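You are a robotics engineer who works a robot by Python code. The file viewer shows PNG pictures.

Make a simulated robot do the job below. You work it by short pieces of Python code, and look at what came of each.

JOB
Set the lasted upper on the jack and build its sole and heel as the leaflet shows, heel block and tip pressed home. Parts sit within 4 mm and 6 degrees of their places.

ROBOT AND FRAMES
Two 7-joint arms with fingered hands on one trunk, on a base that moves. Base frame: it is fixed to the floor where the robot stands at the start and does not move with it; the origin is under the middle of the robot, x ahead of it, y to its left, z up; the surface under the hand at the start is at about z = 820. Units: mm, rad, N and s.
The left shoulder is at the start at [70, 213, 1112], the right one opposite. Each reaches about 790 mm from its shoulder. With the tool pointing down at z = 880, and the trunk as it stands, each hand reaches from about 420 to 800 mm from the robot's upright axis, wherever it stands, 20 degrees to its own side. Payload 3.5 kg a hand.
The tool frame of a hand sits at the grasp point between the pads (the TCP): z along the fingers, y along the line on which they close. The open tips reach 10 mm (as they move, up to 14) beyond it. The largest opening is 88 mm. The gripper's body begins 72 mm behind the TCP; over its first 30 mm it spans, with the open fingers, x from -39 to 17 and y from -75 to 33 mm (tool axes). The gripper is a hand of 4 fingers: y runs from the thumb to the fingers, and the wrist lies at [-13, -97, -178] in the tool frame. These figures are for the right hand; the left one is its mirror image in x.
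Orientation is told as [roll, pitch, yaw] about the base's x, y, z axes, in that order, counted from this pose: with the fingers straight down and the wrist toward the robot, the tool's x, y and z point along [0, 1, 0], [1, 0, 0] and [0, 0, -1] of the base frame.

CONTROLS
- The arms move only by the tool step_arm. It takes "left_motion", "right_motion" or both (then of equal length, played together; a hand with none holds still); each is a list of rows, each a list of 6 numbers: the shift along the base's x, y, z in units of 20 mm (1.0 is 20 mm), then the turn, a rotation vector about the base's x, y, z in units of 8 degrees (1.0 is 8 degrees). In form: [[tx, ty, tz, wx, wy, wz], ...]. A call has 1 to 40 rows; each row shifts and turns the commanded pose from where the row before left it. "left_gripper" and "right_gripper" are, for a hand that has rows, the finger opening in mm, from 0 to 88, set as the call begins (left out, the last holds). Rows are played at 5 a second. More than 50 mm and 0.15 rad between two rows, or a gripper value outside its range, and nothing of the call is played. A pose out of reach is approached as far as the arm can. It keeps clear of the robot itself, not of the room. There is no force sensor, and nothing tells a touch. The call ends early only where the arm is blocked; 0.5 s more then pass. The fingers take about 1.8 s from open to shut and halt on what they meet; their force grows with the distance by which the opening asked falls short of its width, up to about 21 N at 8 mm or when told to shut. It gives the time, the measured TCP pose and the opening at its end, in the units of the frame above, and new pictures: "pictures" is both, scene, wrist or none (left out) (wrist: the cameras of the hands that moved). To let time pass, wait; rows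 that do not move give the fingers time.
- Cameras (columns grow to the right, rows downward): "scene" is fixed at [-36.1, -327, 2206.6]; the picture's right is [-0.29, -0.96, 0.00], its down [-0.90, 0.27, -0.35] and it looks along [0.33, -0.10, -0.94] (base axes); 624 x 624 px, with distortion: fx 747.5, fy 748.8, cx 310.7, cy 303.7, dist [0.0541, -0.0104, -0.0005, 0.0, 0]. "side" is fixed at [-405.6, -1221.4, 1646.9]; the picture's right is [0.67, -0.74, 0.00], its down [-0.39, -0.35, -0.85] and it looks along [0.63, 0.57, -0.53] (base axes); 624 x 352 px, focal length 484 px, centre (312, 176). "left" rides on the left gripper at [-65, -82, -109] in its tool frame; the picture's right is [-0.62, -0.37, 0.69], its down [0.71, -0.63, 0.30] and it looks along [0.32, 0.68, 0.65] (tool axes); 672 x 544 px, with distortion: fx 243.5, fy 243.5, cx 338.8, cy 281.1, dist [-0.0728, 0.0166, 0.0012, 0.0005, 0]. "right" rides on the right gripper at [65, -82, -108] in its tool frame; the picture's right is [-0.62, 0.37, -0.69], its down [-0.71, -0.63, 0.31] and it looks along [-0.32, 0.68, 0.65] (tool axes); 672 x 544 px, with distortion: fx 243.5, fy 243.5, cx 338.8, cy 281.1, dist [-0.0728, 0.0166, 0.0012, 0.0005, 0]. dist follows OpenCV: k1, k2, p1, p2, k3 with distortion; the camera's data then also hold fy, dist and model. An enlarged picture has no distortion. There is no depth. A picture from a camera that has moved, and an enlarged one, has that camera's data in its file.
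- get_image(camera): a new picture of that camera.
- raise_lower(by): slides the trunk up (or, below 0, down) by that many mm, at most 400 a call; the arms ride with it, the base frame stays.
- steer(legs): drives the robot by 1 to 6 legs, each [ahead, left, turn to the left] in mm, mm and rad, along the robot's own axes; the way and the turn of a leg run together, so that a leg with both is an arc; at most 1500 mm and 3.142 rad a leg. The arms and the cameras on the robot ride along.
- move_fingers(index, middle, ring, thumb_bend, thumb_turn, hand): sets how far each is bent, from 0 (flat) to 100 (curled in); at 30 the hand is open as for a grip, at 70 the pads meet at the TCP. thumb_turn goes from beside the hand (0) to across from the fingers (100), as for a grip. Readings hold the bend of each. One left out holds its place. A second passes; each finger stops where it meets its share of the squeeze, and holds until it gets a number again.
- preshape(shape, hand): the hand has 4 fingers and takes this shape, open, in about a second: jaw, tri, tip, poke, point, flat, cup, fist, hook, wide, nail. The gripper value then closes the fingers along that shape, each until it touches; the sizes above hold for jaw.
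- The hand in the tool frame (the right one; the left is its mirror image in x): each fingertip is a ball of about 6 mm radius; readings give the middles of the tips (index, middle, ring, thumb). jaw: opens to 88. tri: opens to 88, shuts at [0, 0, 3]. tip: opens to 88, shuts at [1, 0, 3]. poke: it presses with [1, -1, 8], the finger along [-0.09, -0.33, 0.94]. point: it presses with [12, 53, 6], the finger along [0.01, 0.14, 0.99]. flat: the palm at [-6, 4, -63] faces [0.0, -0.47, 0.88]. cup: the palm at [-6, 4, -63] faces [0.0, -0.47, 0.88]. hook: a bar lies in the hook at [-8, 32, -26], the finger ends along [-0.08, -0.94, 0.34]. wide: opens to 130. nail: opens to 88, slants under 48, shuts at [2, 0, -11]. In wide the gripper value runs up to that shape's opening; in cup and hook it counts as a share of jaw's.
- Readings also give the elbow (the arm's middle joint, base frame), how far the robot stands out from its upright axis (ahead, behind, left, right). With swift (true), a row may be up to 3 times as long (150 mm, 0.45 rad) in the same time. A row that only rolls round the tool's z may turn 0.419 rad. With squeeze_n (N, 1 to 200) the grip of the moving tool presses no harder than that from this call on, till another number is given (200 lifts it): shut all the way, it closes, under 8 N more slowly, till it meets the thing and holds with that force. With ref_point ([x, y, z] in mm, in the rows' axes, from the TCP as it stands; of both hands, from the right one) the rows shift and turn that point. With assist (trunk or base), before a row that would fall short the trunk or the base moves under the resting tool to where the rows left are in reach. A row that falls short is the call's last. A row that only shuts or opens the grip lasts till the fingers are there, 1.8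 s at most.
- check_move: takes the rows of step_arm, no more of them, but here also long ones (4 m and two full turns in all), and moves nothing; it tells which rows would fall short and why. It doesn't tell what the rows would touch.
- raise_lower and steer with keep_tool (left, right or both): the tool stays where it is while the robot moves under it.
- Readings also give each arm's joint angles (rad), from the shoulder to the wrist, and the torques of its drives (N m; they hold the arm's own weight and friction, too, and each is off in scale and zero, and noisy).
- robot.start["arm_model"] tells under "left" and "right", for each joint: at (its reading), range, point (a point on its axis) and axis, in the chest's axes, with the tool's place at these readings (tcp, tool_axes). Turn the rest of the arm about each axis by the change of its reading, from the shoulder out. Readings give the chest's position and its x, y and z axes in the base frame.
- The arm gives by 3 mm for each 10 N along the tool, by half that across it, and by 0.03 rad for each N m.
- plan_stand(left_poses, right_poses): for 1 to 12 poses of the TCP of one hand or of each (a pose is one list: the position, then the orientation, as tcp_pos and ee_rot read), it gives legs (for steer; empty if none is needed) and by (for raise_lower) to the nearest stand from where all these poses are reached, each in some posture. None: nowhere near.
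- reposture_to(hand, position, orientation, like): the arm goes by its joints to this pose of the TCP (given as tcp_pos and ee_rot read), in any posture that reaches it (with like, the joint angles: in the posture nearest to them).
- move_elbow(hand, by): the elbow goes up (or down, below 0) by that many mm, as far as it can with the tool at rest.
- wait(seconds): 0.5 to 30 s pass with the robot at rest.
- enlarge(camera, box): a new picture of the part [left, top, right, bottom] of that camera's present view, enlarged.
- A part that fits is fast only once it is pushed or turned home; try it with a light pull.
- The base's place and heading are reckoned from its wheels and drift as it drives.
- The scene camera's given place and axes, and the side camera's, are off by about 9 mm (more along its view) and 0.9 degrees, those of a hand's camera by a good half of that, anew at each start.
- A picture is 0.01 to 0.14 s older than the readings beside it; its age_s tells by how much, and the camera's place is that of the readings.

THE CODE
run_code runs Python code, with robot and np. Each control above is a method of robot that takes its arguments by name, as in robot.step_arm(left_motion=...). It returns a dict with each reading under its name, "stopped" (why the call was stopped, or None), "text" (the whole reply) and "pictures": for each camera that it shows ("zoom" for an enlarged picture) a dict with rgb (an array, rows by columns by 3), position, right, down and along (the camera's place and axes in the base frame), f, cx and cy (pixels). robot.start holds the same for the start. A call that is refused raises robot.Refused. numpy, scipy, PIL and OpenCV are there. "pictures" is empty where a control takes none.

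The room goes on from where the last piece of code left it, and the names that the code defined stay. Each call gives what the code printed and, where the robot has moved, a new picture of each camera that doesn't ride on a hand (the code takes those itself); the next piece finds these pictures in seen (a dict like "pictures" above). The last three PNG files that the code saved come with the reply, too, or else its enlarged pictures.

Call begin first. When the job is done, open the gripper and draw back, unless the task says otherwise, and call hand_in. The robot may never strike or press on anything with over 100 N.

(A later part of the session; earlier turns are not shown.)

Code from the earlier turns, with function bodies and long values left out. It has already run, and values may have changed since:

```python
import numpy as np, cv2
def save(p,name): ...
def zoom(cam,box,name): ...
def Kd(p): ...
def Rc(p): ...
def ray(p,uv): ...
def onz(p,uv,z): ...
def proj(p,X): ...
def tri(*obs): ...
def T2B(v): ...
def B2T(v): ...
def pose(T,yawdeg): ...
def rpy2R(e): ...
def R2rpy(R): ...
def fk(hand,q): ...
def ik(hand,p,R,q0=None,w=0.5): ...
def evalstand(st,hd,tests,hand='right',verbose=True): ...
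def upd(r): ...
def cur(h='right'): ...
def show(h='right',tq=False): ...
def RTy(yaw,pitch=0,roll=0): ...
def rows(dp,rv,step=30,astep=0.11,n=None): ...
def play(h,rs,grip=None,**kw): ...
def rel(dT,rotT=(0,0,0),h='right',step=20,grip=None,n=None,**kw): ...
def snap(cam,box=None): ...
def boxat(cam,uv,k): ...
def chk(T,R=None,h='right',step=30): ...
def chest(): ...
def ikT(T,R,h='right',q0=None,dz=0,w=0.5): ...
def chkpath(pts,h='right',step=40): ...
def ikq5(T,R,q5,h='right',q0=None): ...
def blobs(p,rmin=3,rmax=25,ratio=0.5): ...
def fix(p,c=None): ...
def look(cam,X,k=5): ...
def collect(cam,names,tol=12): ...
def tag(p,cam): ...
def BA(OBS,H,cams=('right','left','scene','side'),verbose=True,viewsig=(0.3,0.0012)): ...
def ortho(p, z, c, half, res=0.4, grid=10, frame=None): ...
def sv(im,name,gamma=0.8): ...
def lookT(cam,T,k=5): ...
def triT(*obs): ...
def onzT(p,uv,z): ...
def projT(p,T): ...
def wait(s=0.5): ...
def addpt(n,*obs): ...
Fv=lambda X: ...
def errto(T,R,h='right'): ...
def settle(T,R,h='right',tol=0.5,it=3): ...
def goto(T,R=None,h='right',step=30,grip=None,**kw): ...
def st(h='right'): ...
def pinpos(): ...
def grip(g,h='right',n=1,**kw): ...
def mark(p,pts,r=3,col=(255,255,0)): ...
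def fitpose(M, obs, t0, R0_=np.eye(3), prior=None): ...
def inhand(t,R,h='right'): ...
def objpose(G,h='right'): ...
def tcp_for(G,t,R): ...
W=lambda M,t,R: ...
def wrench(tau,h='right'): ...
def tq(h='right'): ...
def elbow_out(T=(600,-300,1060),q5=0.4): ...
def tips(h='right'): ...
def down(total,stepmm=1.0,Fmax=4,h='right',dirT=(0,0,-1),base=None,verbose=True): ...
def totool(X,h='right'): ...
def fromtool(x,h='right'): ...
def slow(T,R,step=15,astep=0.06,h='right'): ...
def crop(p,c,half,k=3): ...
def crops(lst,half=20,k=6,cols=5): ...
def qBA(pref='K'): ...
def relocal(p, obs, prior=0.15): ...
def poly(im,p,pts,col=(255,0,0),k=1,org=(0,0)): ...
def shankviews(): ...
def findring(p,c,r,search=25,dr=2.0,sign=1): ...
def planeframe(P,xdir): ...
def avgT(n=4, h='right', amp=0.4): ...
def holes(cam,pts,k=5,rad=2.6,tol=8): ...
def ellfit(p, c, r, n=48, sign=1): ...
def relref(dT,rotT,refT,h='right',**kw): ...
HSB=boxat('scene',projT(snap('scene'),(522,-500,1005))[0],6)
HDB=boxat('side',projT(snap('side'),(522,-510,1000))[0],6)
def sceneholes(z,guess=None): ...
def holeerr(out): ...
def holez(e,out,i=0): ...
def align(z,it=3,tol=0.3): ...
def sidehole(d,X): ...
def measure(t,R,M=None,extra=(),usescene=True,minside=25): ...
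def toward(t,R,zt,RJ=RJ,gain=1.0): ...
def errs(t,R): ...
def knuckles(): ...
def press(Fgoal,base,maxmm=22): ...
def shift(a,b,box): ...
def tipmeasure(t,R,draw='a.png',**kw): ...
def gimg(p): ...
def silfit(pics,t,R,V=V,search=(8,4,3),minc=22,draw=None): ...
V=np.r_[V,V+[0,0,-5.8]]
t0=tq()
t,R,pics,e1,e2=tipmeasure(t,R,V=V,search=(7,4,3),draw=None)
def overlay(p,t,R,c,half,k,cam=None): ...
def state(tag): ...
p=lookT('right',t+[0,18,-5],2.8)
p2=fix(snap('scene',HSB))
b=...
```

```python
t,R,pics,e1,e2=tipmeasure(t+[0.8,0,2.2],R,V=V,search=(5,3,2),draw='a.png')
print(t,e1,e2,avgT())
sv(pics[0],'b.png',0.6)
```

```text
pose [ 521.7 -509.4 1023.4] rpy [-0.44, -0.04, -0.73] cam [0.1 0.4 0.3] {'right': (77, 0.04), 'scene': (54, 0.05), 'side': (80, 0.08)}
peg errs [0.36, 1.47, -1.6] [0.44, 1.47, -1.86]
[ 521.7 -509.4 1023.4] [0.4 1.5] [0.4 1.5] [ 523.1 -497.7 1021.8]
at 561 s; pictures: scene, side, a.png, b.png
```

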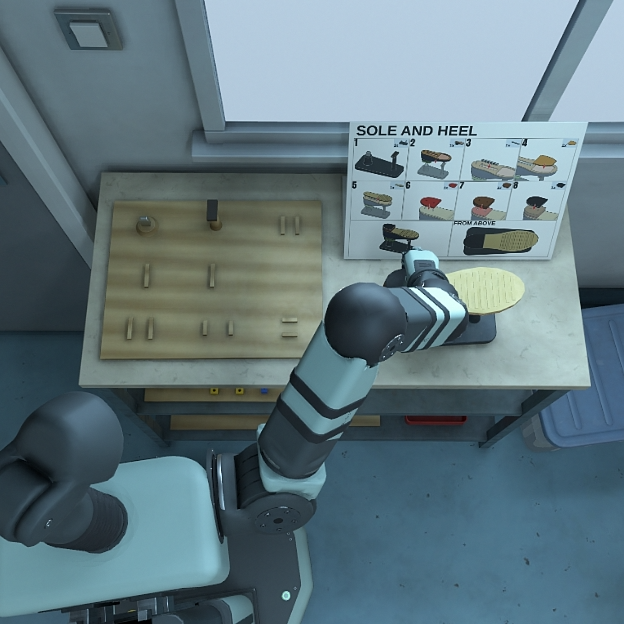

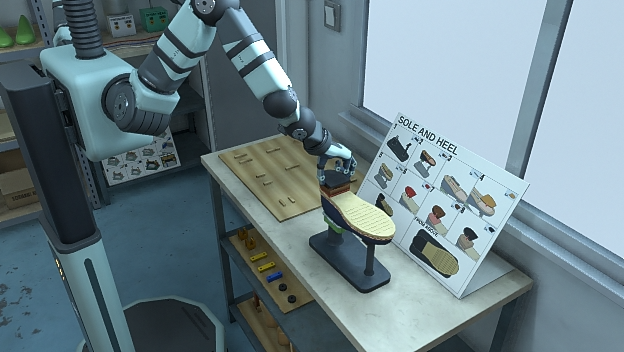

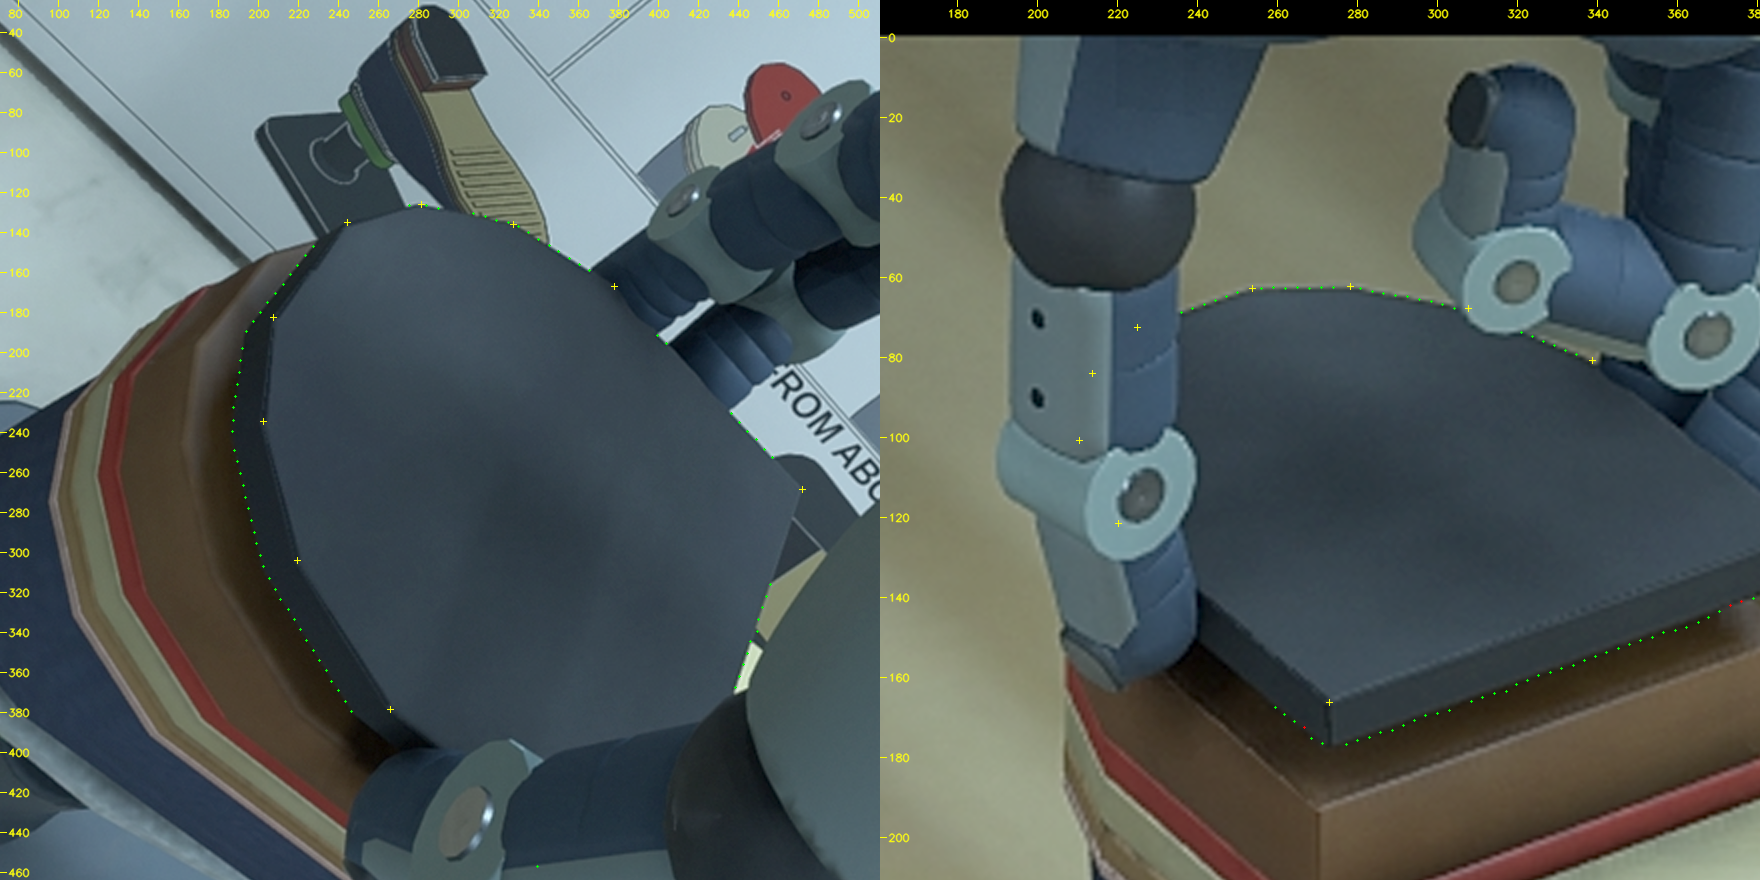

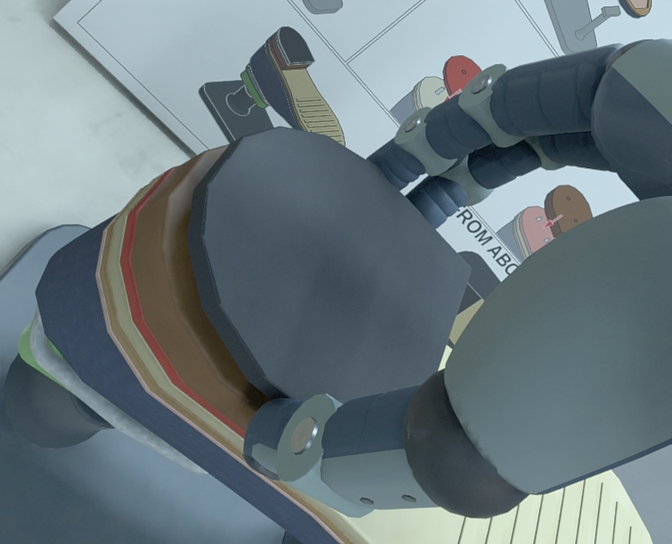

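```python
rel((-0.2,1.3,0),step=1); wait(0.5)
t,R,pics,e1,e2=tipmeasure(t+[-0.2,1.3,0],R,V=V,search=(5,3,2),draw=None)
t0=tq()
b=state('aligned')
sv(crop(b,(310,160),110,4),'a.png',0.7)
```

```text
pose [ 522.  -507.9 1023.2] rpy [-0.69, 0.17, -0.85] cam [-0.1 -1.1  0.3] {'right': (78, 0.05), 'scene': (54, 0.04), 'side': (81, 0.06)}
peg errs [0.03, 0.03, -1.29] [0.17, 0.03, -1.69]
aligned [ 523.4 -495.8 1021.2] F [0. 0. 0.] tipfront [ 0.7 -6.2] tipheel [ 2.  -2.9] shoe [ 1.3 -0.8]
at 562 s; pictures: scene, side, a.png
```

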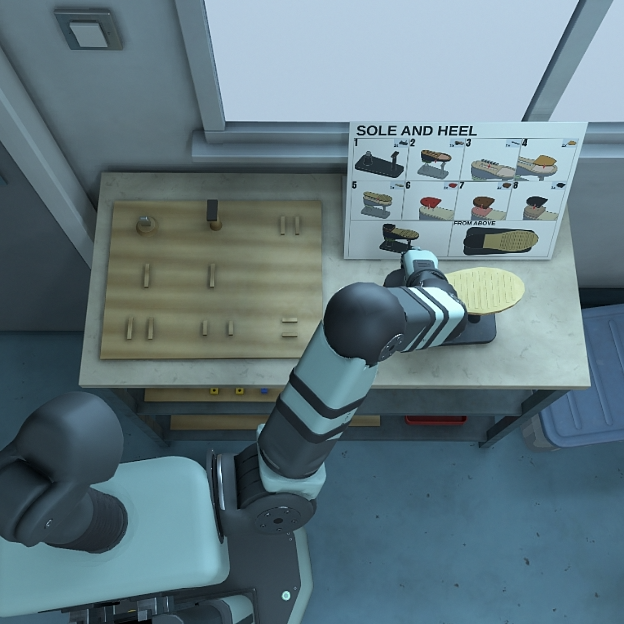

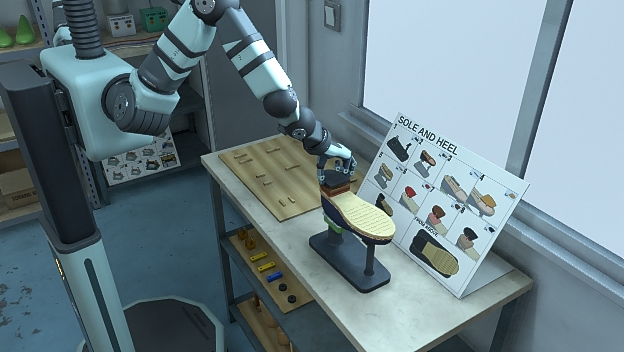

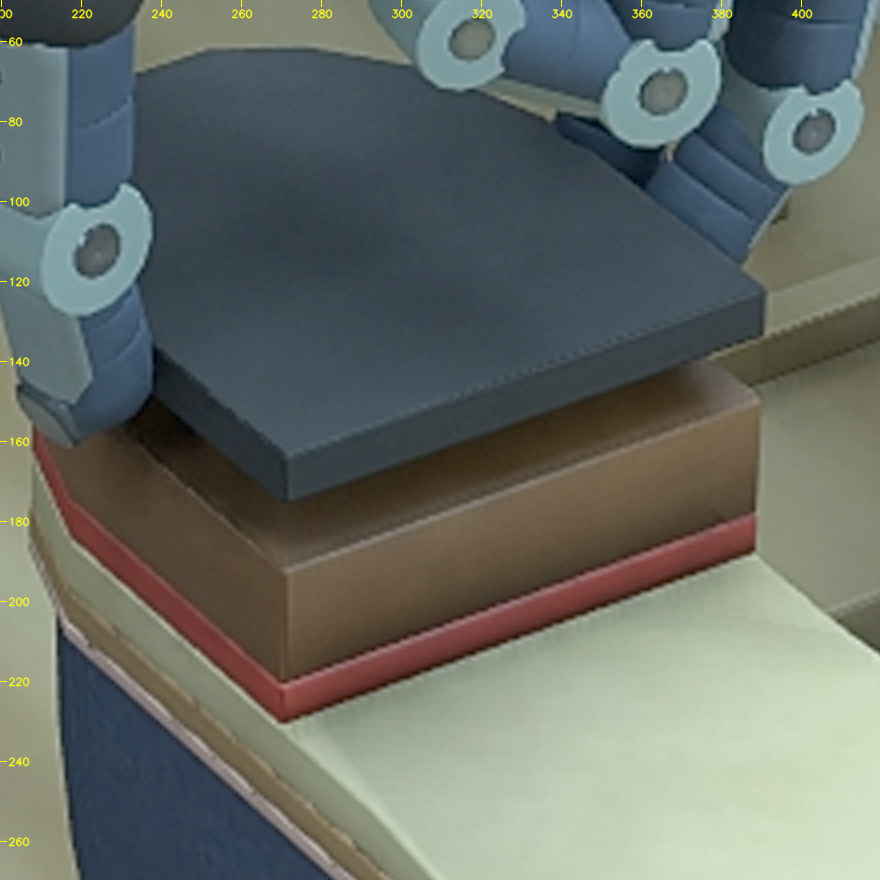

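```python
for i in range(8):
    rel((0,0,-1),step=1); wait(0.5); b=state('dn%d'%i)
    if wrench(tq()-t0)[2]>8: break
sv(crop(b,(310,160),110,4),'a.png',0.7)
t,R,pics,e1,e2=tipmeasure(t+[0,0,st()[0][2]-1021.2],R,V=V,search=(5,3,2),draw=None)
```

```text
dn0 [ 523.6 -495.  1021.9] F [-0.6  0.3  2.5] tipfront [-0.8 -5.2] tipheel [ 0.1 -2.9] shoe [ 0.4 -0.4]
dn1 [ 522.7 -496.9 1020.9] F [0.2 0.8 2. ] tipfront [-1.  -2.9] tipheel [-1.  -3.1] shoe [-0.1 -0.1]
dn2 [ 522.7 -496.5 1020.3] F [0.5 0.2 2.8] tipfront [-0.5 -2.4] tipheel [-0.3 -2.3] shoe [ 0.7 -0.5]
dn3 [ 523.2 -496.5 1019.9] F [0.2 0.4 3.7] tipfront [ 0.2 -2.2] tipheel [ 0.5 -2.3] shoe [ 1.2 -0.8]
dn4 [ 522.4 -496.5 1018.7] F [0.5 0.4 5.2] tipfront [-0.1 -1.4] tipheel [-0.  -1.6] shoe [ 0.9 -0.6]
dn5 [ 522.2 -496.6 1018.5] F [0.9 0.6 5.4] tipfront [-0.4 -1.1] tipheel [-0.5 -1.2] shoe [ 0.7 -0.5]
dn6 [ 524.4 -496.5 1018.2] F [0.  0.3 6.8] tipfront [-0.  -0.1] tipheel [ 0.5 -1.3] shoe [ 1.3 -0.9]
dn7 [ 523.5 -495.7 1016.7] F [-0.9 -0.4  7.8] tipfront [-0.4 -0.3] tipheel [ 0.5 -1.2] shoe [ 1.3 -1.2]
pose [ 522.  -507.6 1020.1] rpy [1.58, -0.64, -0.78] cam [ 0.4  0.9 -0. ] {'right': (75, 0.05), 'scene': (47, 0.04), 'side': (81, 0.06)}
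peg errs [-0.09, -0.76, 0.45] [0.0, -0.78, 1.36]
at 569 s; pictures: scene, side, a.png
```

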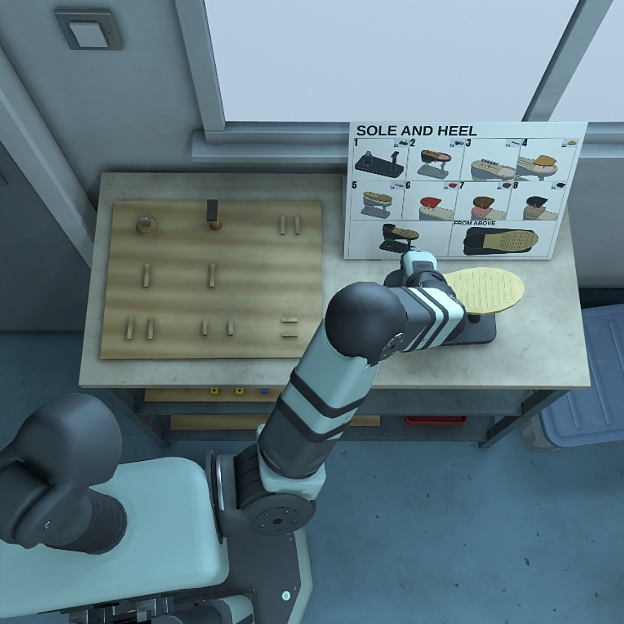

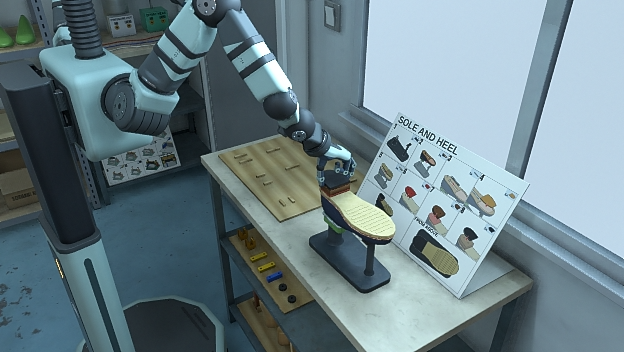

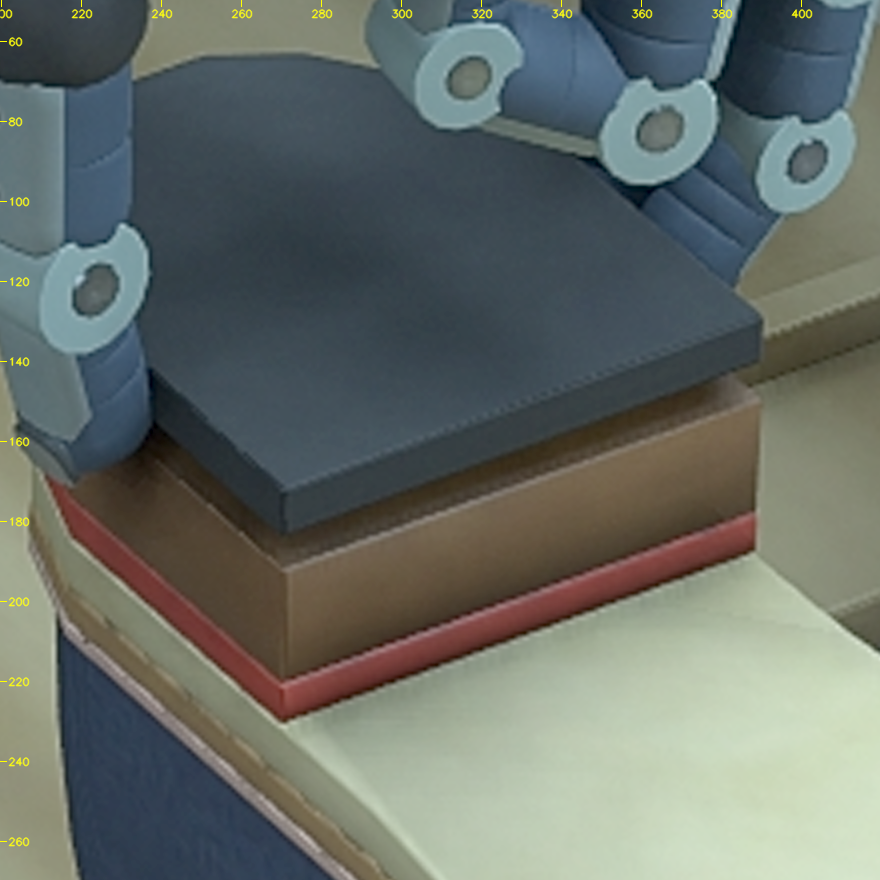

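```python
print(tips().round(1))
rel((0,0,2),step=1); wait(0.5); b=state('eased')
grip(62); b=state('opened')
sv(crop(b,(310,160),110,4),'a.png',0.7)
t,R,pics,e1,e2=tipmeasure(t,R,V=V,search=(5,3,2),draw=None)
sv(pics[0],'b.png',0.6)
```

```text
[[ 555.7 -490.  1014.5]
 [ 556.  -504.3 1013.9]
 [ 518.5 -517.9 1071.5]
 [ 489.5 -494.7 1013.5]]
eased [ 525.2 -496.4 1017.6] F [-0.8 -0.2  4.5] tipfront [-0.2  0. ] tipheel [ 0.7 -1.2] shoe [ 1.4 -1. ]
gap 62.3 tips [[6.7, 37.4, 2.8], [-7.6, 36.6, 2.8], [-21.5, -6.4, -47.2], [-1.2, -38.2, 2.2]] bend [42.0, 42.0, 95.0, 41.0, 99.0]
opened [ 524.7 -496.  1016.2] F [-0.5  0.7 -0.2] tipfront [ 0.1 -0.2] tipheel [ 0.6 -1.2] shoe [ 1.4 -1. ]
pose [ 522.  -507.7 1020.2] rpy [1.71, -0.39, -0.69] cam [ 0.5 -0.5  1.2] {'right': (69, 0.07), 'scene': (50, 0.05), 'side': (79, 0.06)}
peg errs [-0.04, -0.63, 0.36] [-0.0, -0.65, 1.34]
at 573 s; pictures: scene, side, a.png, b.png
```

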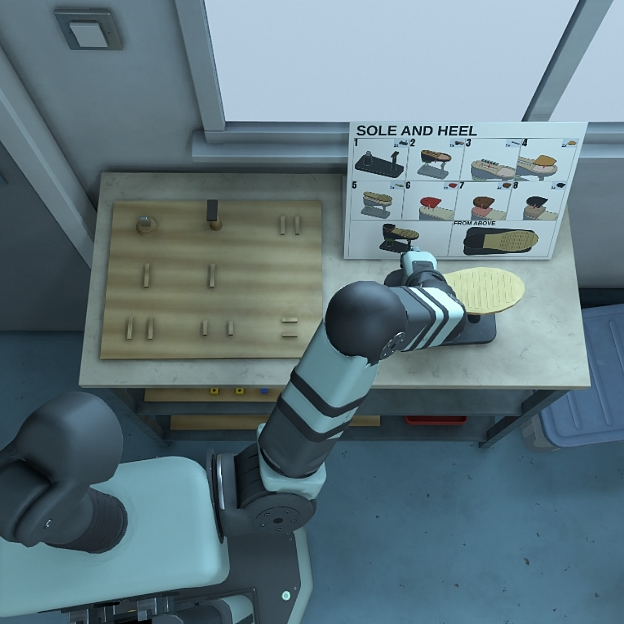

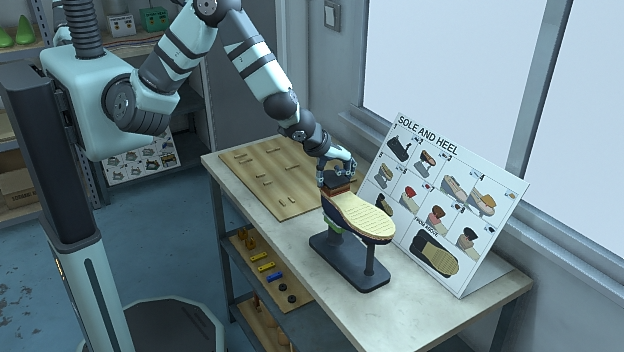

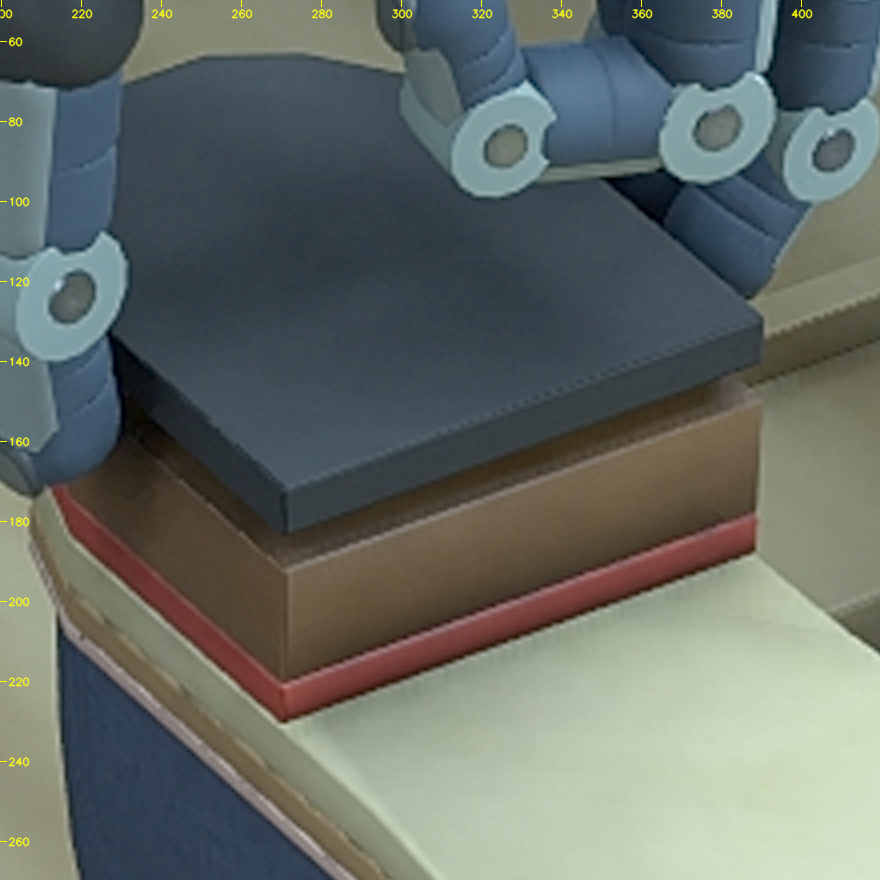

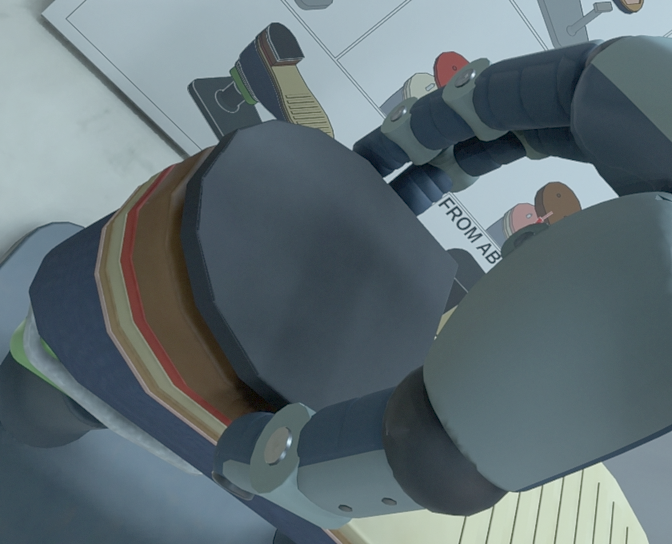

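```python
grip(74)
rel((0,0,40),step=8)
knuckles()
goto((508,-483.5,1030),RTy(0),step=8); wait(0.5); show()
print(tips().round(1))
b=state('above')
sv(crop(b,(310,130),130,3),'a.png',0.7)
sv(lookT('right',[522,-491,1025],2.2),'b.png',0.6)
```

```text
gap 73.5 tips [[7.8, 42.0, 2.3], [-7.1, 42.7, 2.6], [-21.5, -6.4, -47.2], [-0.2, -43.8, 3.8]] bend [37.0, 37.0, 95.0, 37.0, 98.0]
[[5.2, -5.4, -49.1], [-8.2, -6.1, -48.0], [-20.5, -8.8, -52.1], [12.7, -9.7, -0.3]] [100.0, 100.0, 99.0, 42.0, 89.0]
right T [ 507.4 -485.  1030.9] rpyT [-0.2 -0.1 -0.2] gap 51.3 q [2.71, 0.32, -0.98, 2.13, -0.65, -0.0, -0.65] t 580.1 
[[ 501.9 -479.6 1080. ]
 [ 501.2 -493.  1078.9]
 [ 498.4 -505.3 1083. ]
 [ 459.1 -478.7 1028.6]]
above [ 507.4 -485.  1030.9] F [-0.9  0.8  1. ] tipfront [ 0.1 -0.1] tipheel [-0.9 -0.8] shoe [ 1.5 -1. ]
at 580 s; pictures: scene, side, a.png, b.png
```

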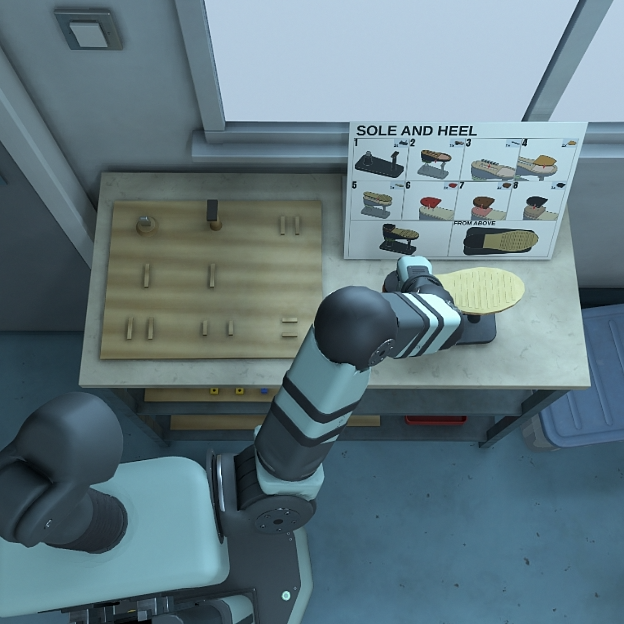

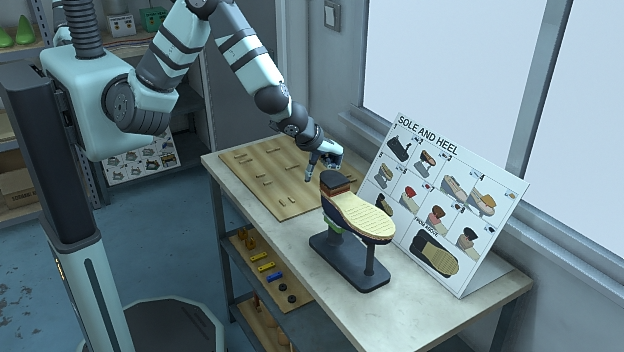

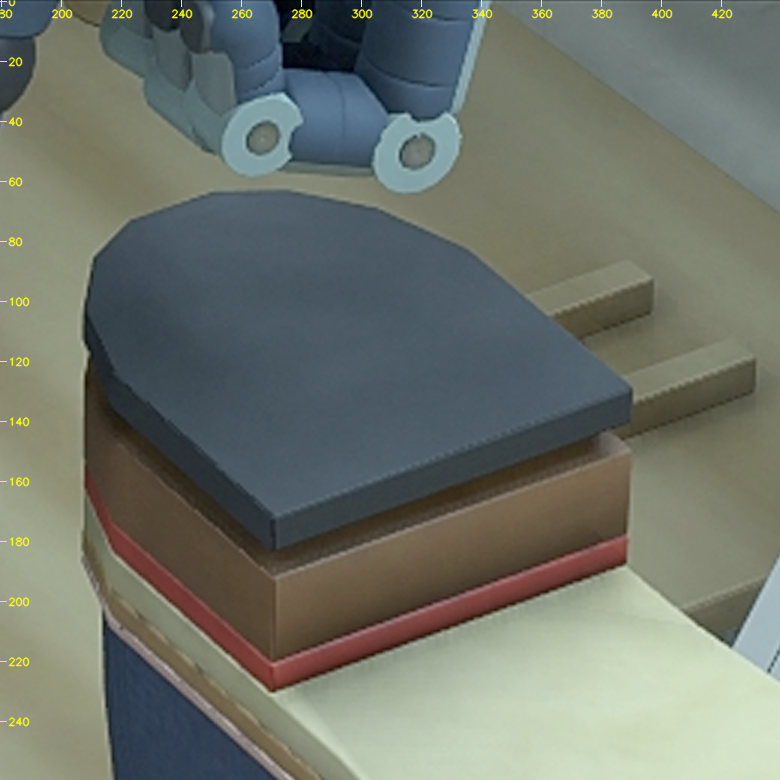

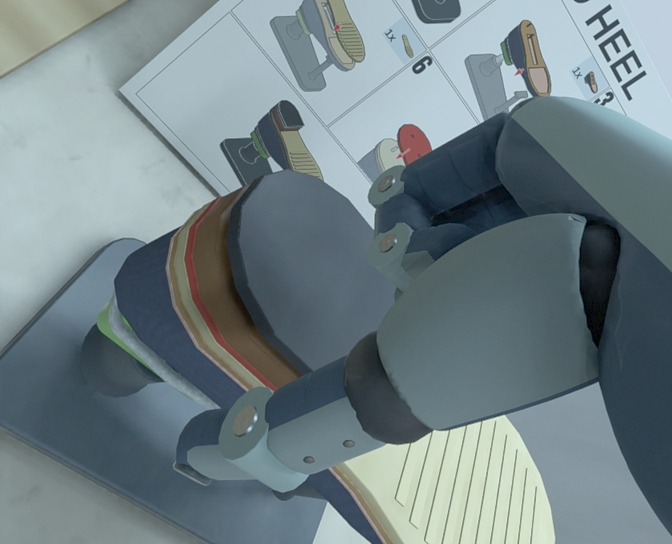

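```python
def rayT(p,uv):
    d=p['along']+p['right']*(uv[0]-p['cx'])/p['f']+p['down']*(uv[1]-p['cy'])/p['f']
    return B2T(np.array(p['position'])),B2T(np.array(d))
def onY(p,uv,Y):
    o,d=rayT(p,uv); return o+d*(Y-o[1])/d[1]
print([onY(b,(319,50),Y).round(1) for Y in (-512,-515,-518)])
print([onY(b,(267,45),Y).round(1) for Y in (-512,-515,-518)])
p=fix(lookT('right',[522,-491,1025],2.2))
print([onY(p,(386,185),Y).round(1) for Y in (-470,-473,-476)])
print([onY(p,(388,243),Y).round(1) for Y in (-470,-473,-476)])
print(V.round(1))
```

```text
[array([ 522.5, -512. , 1060.1]), array([ 520.3, -515. , 1062.4]), array([ 518.1, -518. , 1064.7])]
[array([ 497.8, -512. , 1070.6]), array([ 495.7, -515. , 1072.8]), array([ 493.6, -518. , 1075.1])]
[array([ 521.3, -470. , 1061.6]), array([ 526.8, -473. , 1057.1]), array([ 532.4, -476. , 1052.6])]
[array([ 497.8, -470. , 1071.4]), array([ 501.9, -473. , 1067.5]), array([ 506. , -476. , 1063.6])]
[[ 28.7 -15.7   0. ]
 [ 28.7  22.5   0. ]
 [ 23.7  37.6   0. ]
 [ 15.8  47.6   0. ]
 [  7.   52.7   0. ]
 [ -7.   52.7   0. ]
 [-15.8  47.6   0. ]
 [-23.7  37.6   0. ]
 [-28.7  22.5   0. ]
 [-28.7 -15.7   0. ]
 [ 28.7 -15.7  -5.8]
 [ 28.7  22.5  -5.8]
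 [ 23.7  37.6  -5.8]
 [ 15.8  47.6  -5.8]
 [  7.   52.7  -5.8]
 [ -7.   52.7  -5.8]
 [-15.8  47.6  -5.8]
 [-23.7  37.6  -5.8]
 [-28.7  22.5  -5.8]
 [-28.7 -15.7  -5.8]]
at 580 s; pictures: 1339_zoom.png
```

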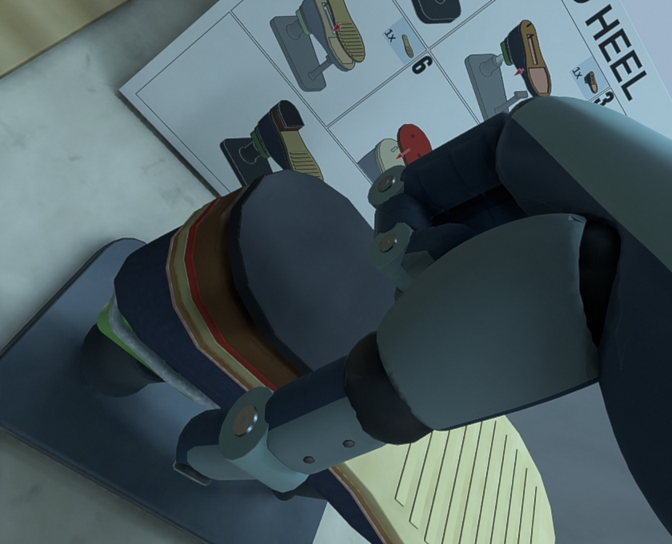

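```python
rel((-1,1,-26),step=4); wait(0.5); t0=tq(); b=state('pre')
for i in range(8):
    rel((0,0,-2),step=1); b=state('p%d'%i)
    if wrench(tq()-t0)[2]>16: break
sv(crop(b,(310,150),120,4),'a.png',0.7)
sv(lookT('right',[522,-491,1015],2.2),'b.png',0.6)
```

```text
Traceback (most recent call last):
  File "code125", line 1, in <module>
    rel((-1,1,-26),step=4); wait(0.5); t0=tq(); b=state('pre')
                                                  ~~~~~^^^^^^^
  File "code115", line 4, in state
    b=fix(snap('side',HDB)); print(tag,st()[0],'F',wrench(tq()-t0),'tipfront',np.round(shift(ref,b,(258,160,300,186)),1),'tipheel',np.round(shift(ref,b,(238,55,290,78)),1),'shoe',np.round(shift(ref,b,(255,212,330,245)),1)); return b
                                                                                                                                            ~~~~~^^^^^^^^^^^^^^^^^^^^^^^
  File "code104", line 9, in shift
    w=np.eye(2,3,dtype=np.float32); cv2.findTransformECC(A,B,w,cv2.MOTION_TRANSLATION,(3,100,1e-5),None,3); return w[:,2].round(2).tolist()
                                    ~~~~~~~~~~~~~~~~~~~~^^^^^^^^^^^^^^^^^^^^^^^^^^^^^^^^^^^^^^^^^^^^^^^^^^
cv2.error: OpenCV(4.12.0) /io/opencv/modules/video/src/ecc.cpp:589: error: (-7:Iterations do not converge) The algorithm stopped before its convergence. The correlation is going to be minimized. Images may be uncorrelated or non-overlapped in function 'findTransformECC'
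at 583 s; pictures: scene, side, 1342_zoom.png
```

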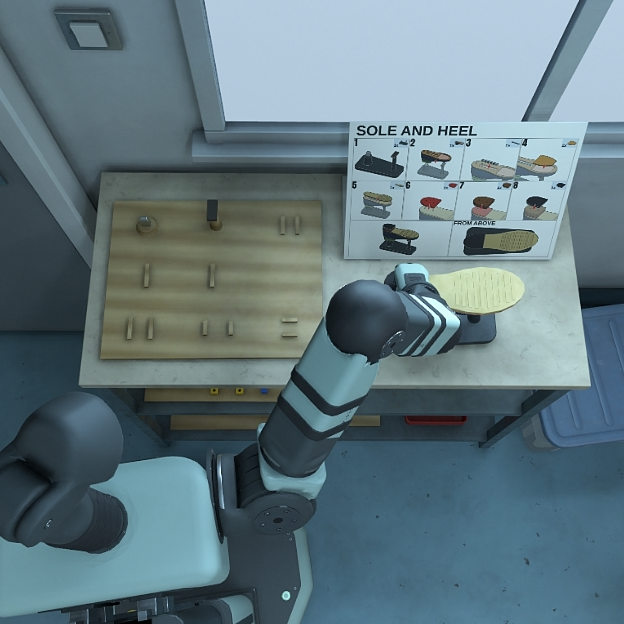

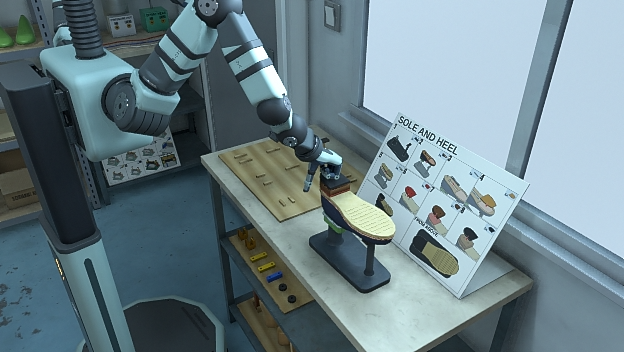

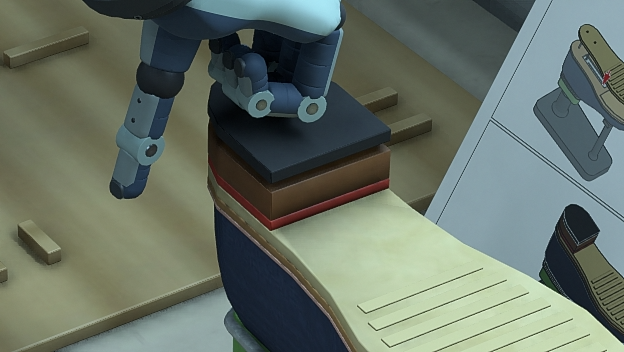

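```python
ref=fix(snap('side',HDB))
def sh(b,box):
    try: return np.round(shift(ref,b,box),1)
    except Exception: return None
def state(tag):
    b=fix(snap('side',HDB)); print(tag,st()[0],'F',wrench(tq()-t0),'tipL',sh(b,(258,160,290,180)),'tipR',sh(b,(372,115,400,139)),'shoe',sh(b,(255,212,330,245))); return b
for i in range(8):
    rel((0,0,-2),step=1); b=state('p%d'%i)
    if wrench(tq()-t0)[2]>16: break
sv(crop(b,(310,150),120,4),'a.png',0.7)
sv(lookT('right',[522,-491,1015],2.2),'b.png',0.6)
```

```text
p0 [ 506.9 -483.6 1003.3] F [-1.9  0.1  2.7] tipL [ 0. -0.] tipR [ 0. -0.] shoe [ 0. -0.]
p1 [ 507.3 -483.8 1000.2] F [ 0.4 -0.1  0.9] tipL [-0.   0.1] tipR [-0.1  0. ] shoe [-0.1  0. ]
p2 [ 507.4 -483.9  999.9] F [-1.4  0.1  6.1] tipL [0.  0.1] tipR [-0.1  0. ] shoe [-0.  0.]
p3 [ 506.8 -483.2  998.9] F [-0.2 -2.  10.1] tipL [ 0.8 -2. ] tipR [0.2 0.5] shoe [-0.1 -0.1]
p4 [ 508.  -484.3  999.1] F [ 0.1 -0.9 11.5] tipL [2.3 2.7] tipR [-3.6  1.7] shoe [-0.5  0.1]
p5 [ 508.6 -483.   998.2] F [ 1.5 -1.2 11.8] tipL [2.1 4. ] tipR [-4.1  1.8] shoe [-0.3 -0.1]
p6 [ 507.6 -483.9  997.4] F [-0.2 -1.3 15.9] tipL [ 2.8 -5.1] tipR [-4.2  1.9] shoe [-0.2 -0.1]
p7 [ 508.1 -484.1  994.7] F [-0.2 -1.  12.9] tipL [-0.4  7.4] tipR [-6.2  2.4] shoe [-0.2 -0.2]
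at 588 s; pictures: scene, side, a.png, b.png
```

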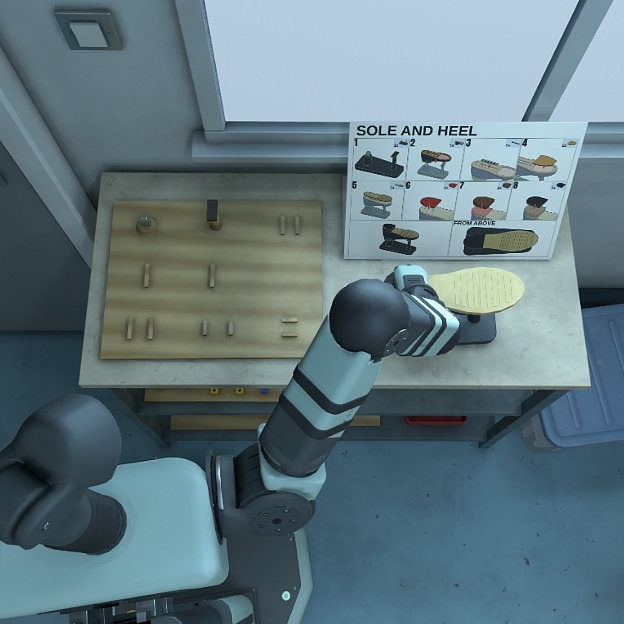

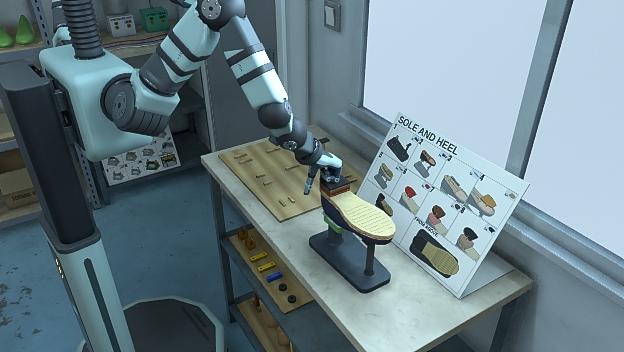

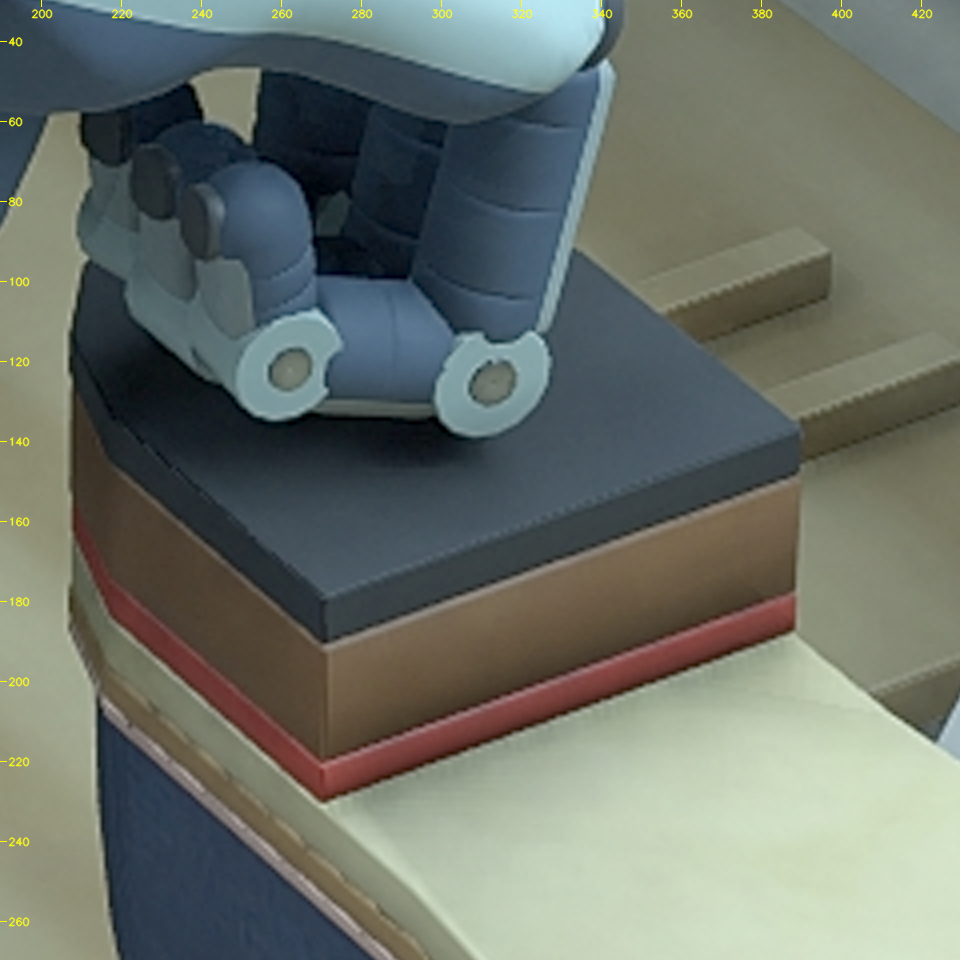

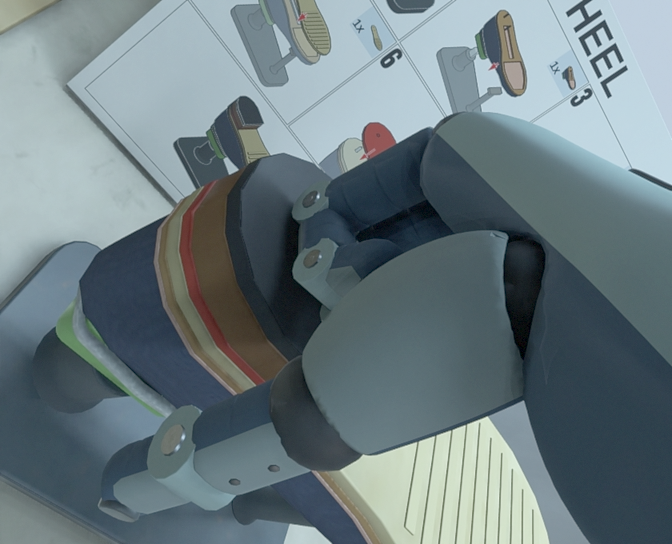

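```python
ref=fix(snap('side',HDB))
tot=press(34,t0,maxmm=14); wait(1.0)
b=state('full')
sv(crop(b,(310,150),120,4),'a.png',0.7)
rel((0,0,tot+12),step=2); rel((0,0,35),step=8); wait(0.5)
b=state('off')
sv(crop(b,(310,150),120,4),'b.png',0.7)
```

```text
2 [ 508.5 -484.1  994.5] F [-0.4 -1.6 18. ]
4 [ 508.7 -483.   994.5] F [ 2.5 -2.8 19.3]
6 [ 508.8 -482.9  994.9] F [ 3.9 -3.6 23.2]
8 [ 509.6 -482.6  993.7] F [ 2.9 -2.6 27.1]
10 [ 511.4 -482.7  993.4] F [ 5.4 -4.4 27.6]
12 [ 510.4 -482.   992.6] F [ 5.6 -4.7 32.6]
14 [ 512.1 -483.   993.8] F [ 4.5 -4.4 36.6]
full [ 513.2 -482.9  991.5] F [ 8.1 -4.6 32.8] tipL [-1.5  0.7] tipR [-0.9  0.3] shoe [-1.   0.2]
off [ 507.4 -483.  1035.4] F [-1.1  0.3  1.6] tipL [-0.3 -0.2] tipR [-0.2  0.1] shoe [0.1 0.1]
at 598 s; pictures: scene, side, a.png, b.png
```

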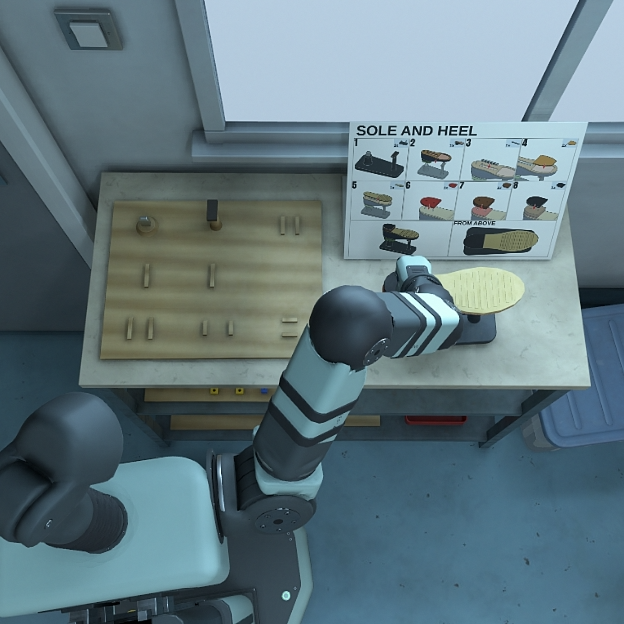

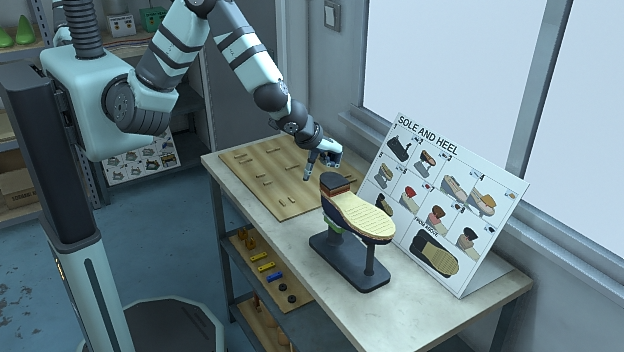

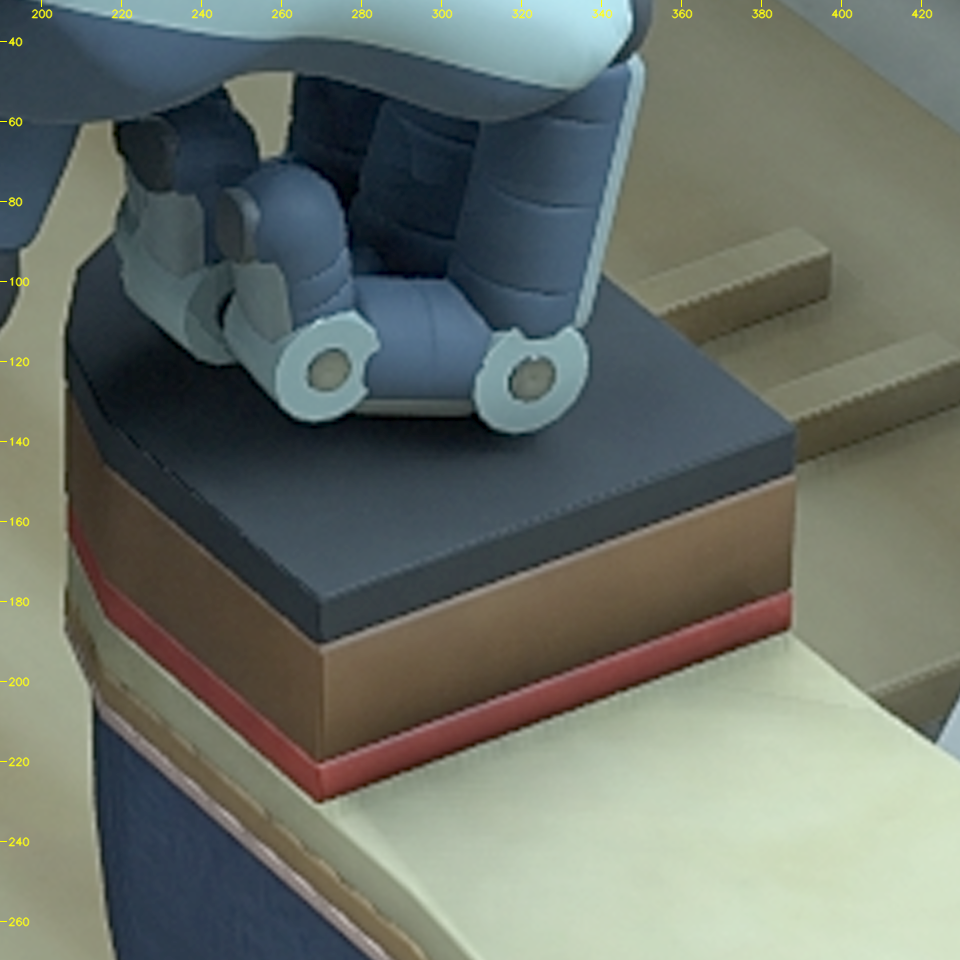

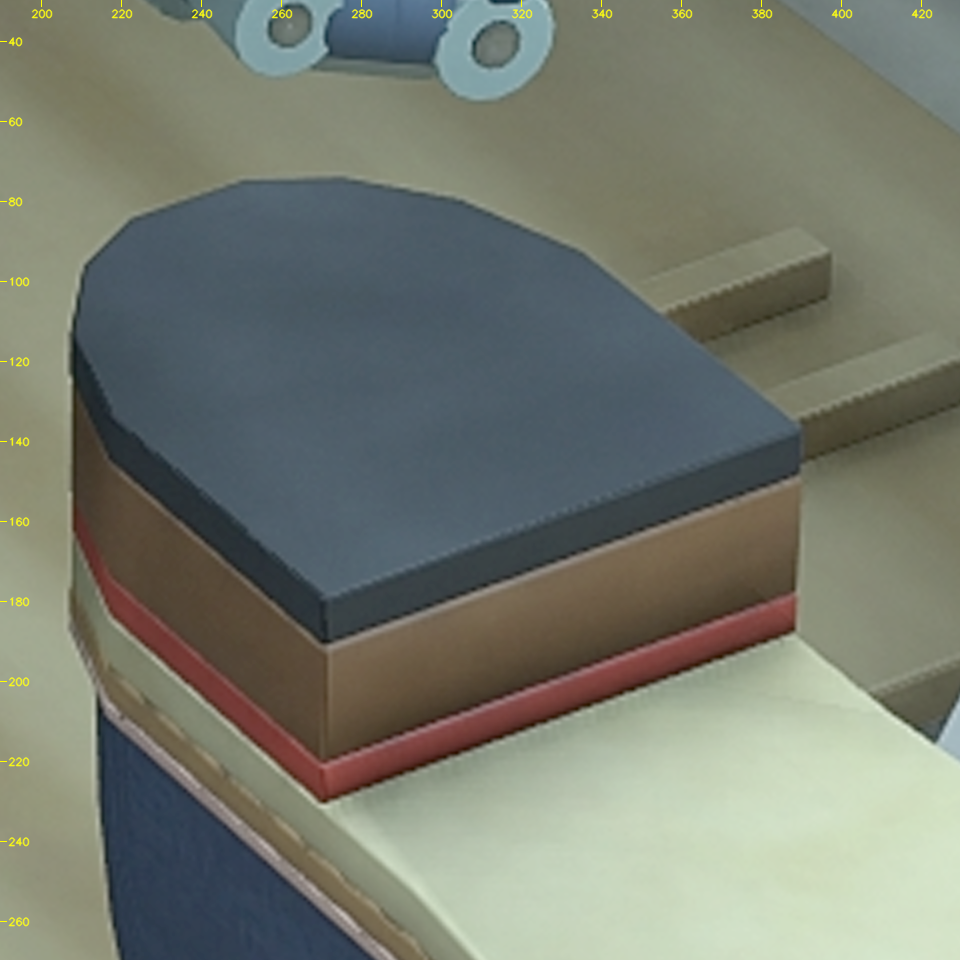

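```python
goto((522.5,-494,1055),RTy(0),step=10)
upd(robot.preshape(shape='tri',hand='right')); grip(72)
goto((522.5,-494,1030),RTy(0),step=8); wait(0.5); print(tips().round(1))
goto((522.5,-494,1017.2),RTy(0),step=3); wait(0.5); show(); print(tips().round(1))
t0=tq(); ref=fix(snap('side',HDB))
grip(0,squeeze_n=3); wait(1.0); print(tips().round(1))
b=state('gripped')
sv(crop(b,(310,150),120,4),'a.png',0.7)
```

```text
gap 71.2 tips [[6.5, 41.3, 3.5], [-7.4, 42.0, 2.7], [-20.6, -5.7, -46.5], [0.8, -41.9, 1.5]] bend [37.0, 37.0, 95.0, 38.0, 98.0]
[[ 562.6 -488.3 1024.2]
 [ 563.3 -502.2 1025.1]
 [ 515.3 -515.  1074.2]
 [ 479.4 -493.9 1025.9]]
right T [ 523.2 -493.7 1017.5] rpyT [ 0.  -0.1  0.5] gap 71.2 q [2.65, 0.37, -0.96, 2.05, -0.66, 0.0, -0.63] t 605.4 
[[ 564.4 -486.9 1014. ]
 [ 565.2 -500.8 1014.8]
 [ 517.6 -514.4 1064. ]
 [ 481.2 -493.3 1016. ]]
gap 54.7 tips [[7.2, 33.7, 2.4], [-7.2, 34.3, 4.0], [-21.1, -5.1, -51.3], [0.8, -33.8, 1.3]] bend [44.0, 45.0, 98.0, 46.0, 99.0]
[[ 556.8 -486.2 1015.1]
 [ 557.5 -500.6 1013.5]
 [ 518.2 -514.9 1068.8]
 [ 489.3 -493.2 1016.2]]
gripped [ 523.2 -493.7 1017.5] F [-0.3  0.2 -0.2] tipL [ 0.2 -0.2] tipR [1.2 0.2] shoe [ 0.1 -0.2]
at 608 s; pictures: scene, side, a.png
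```

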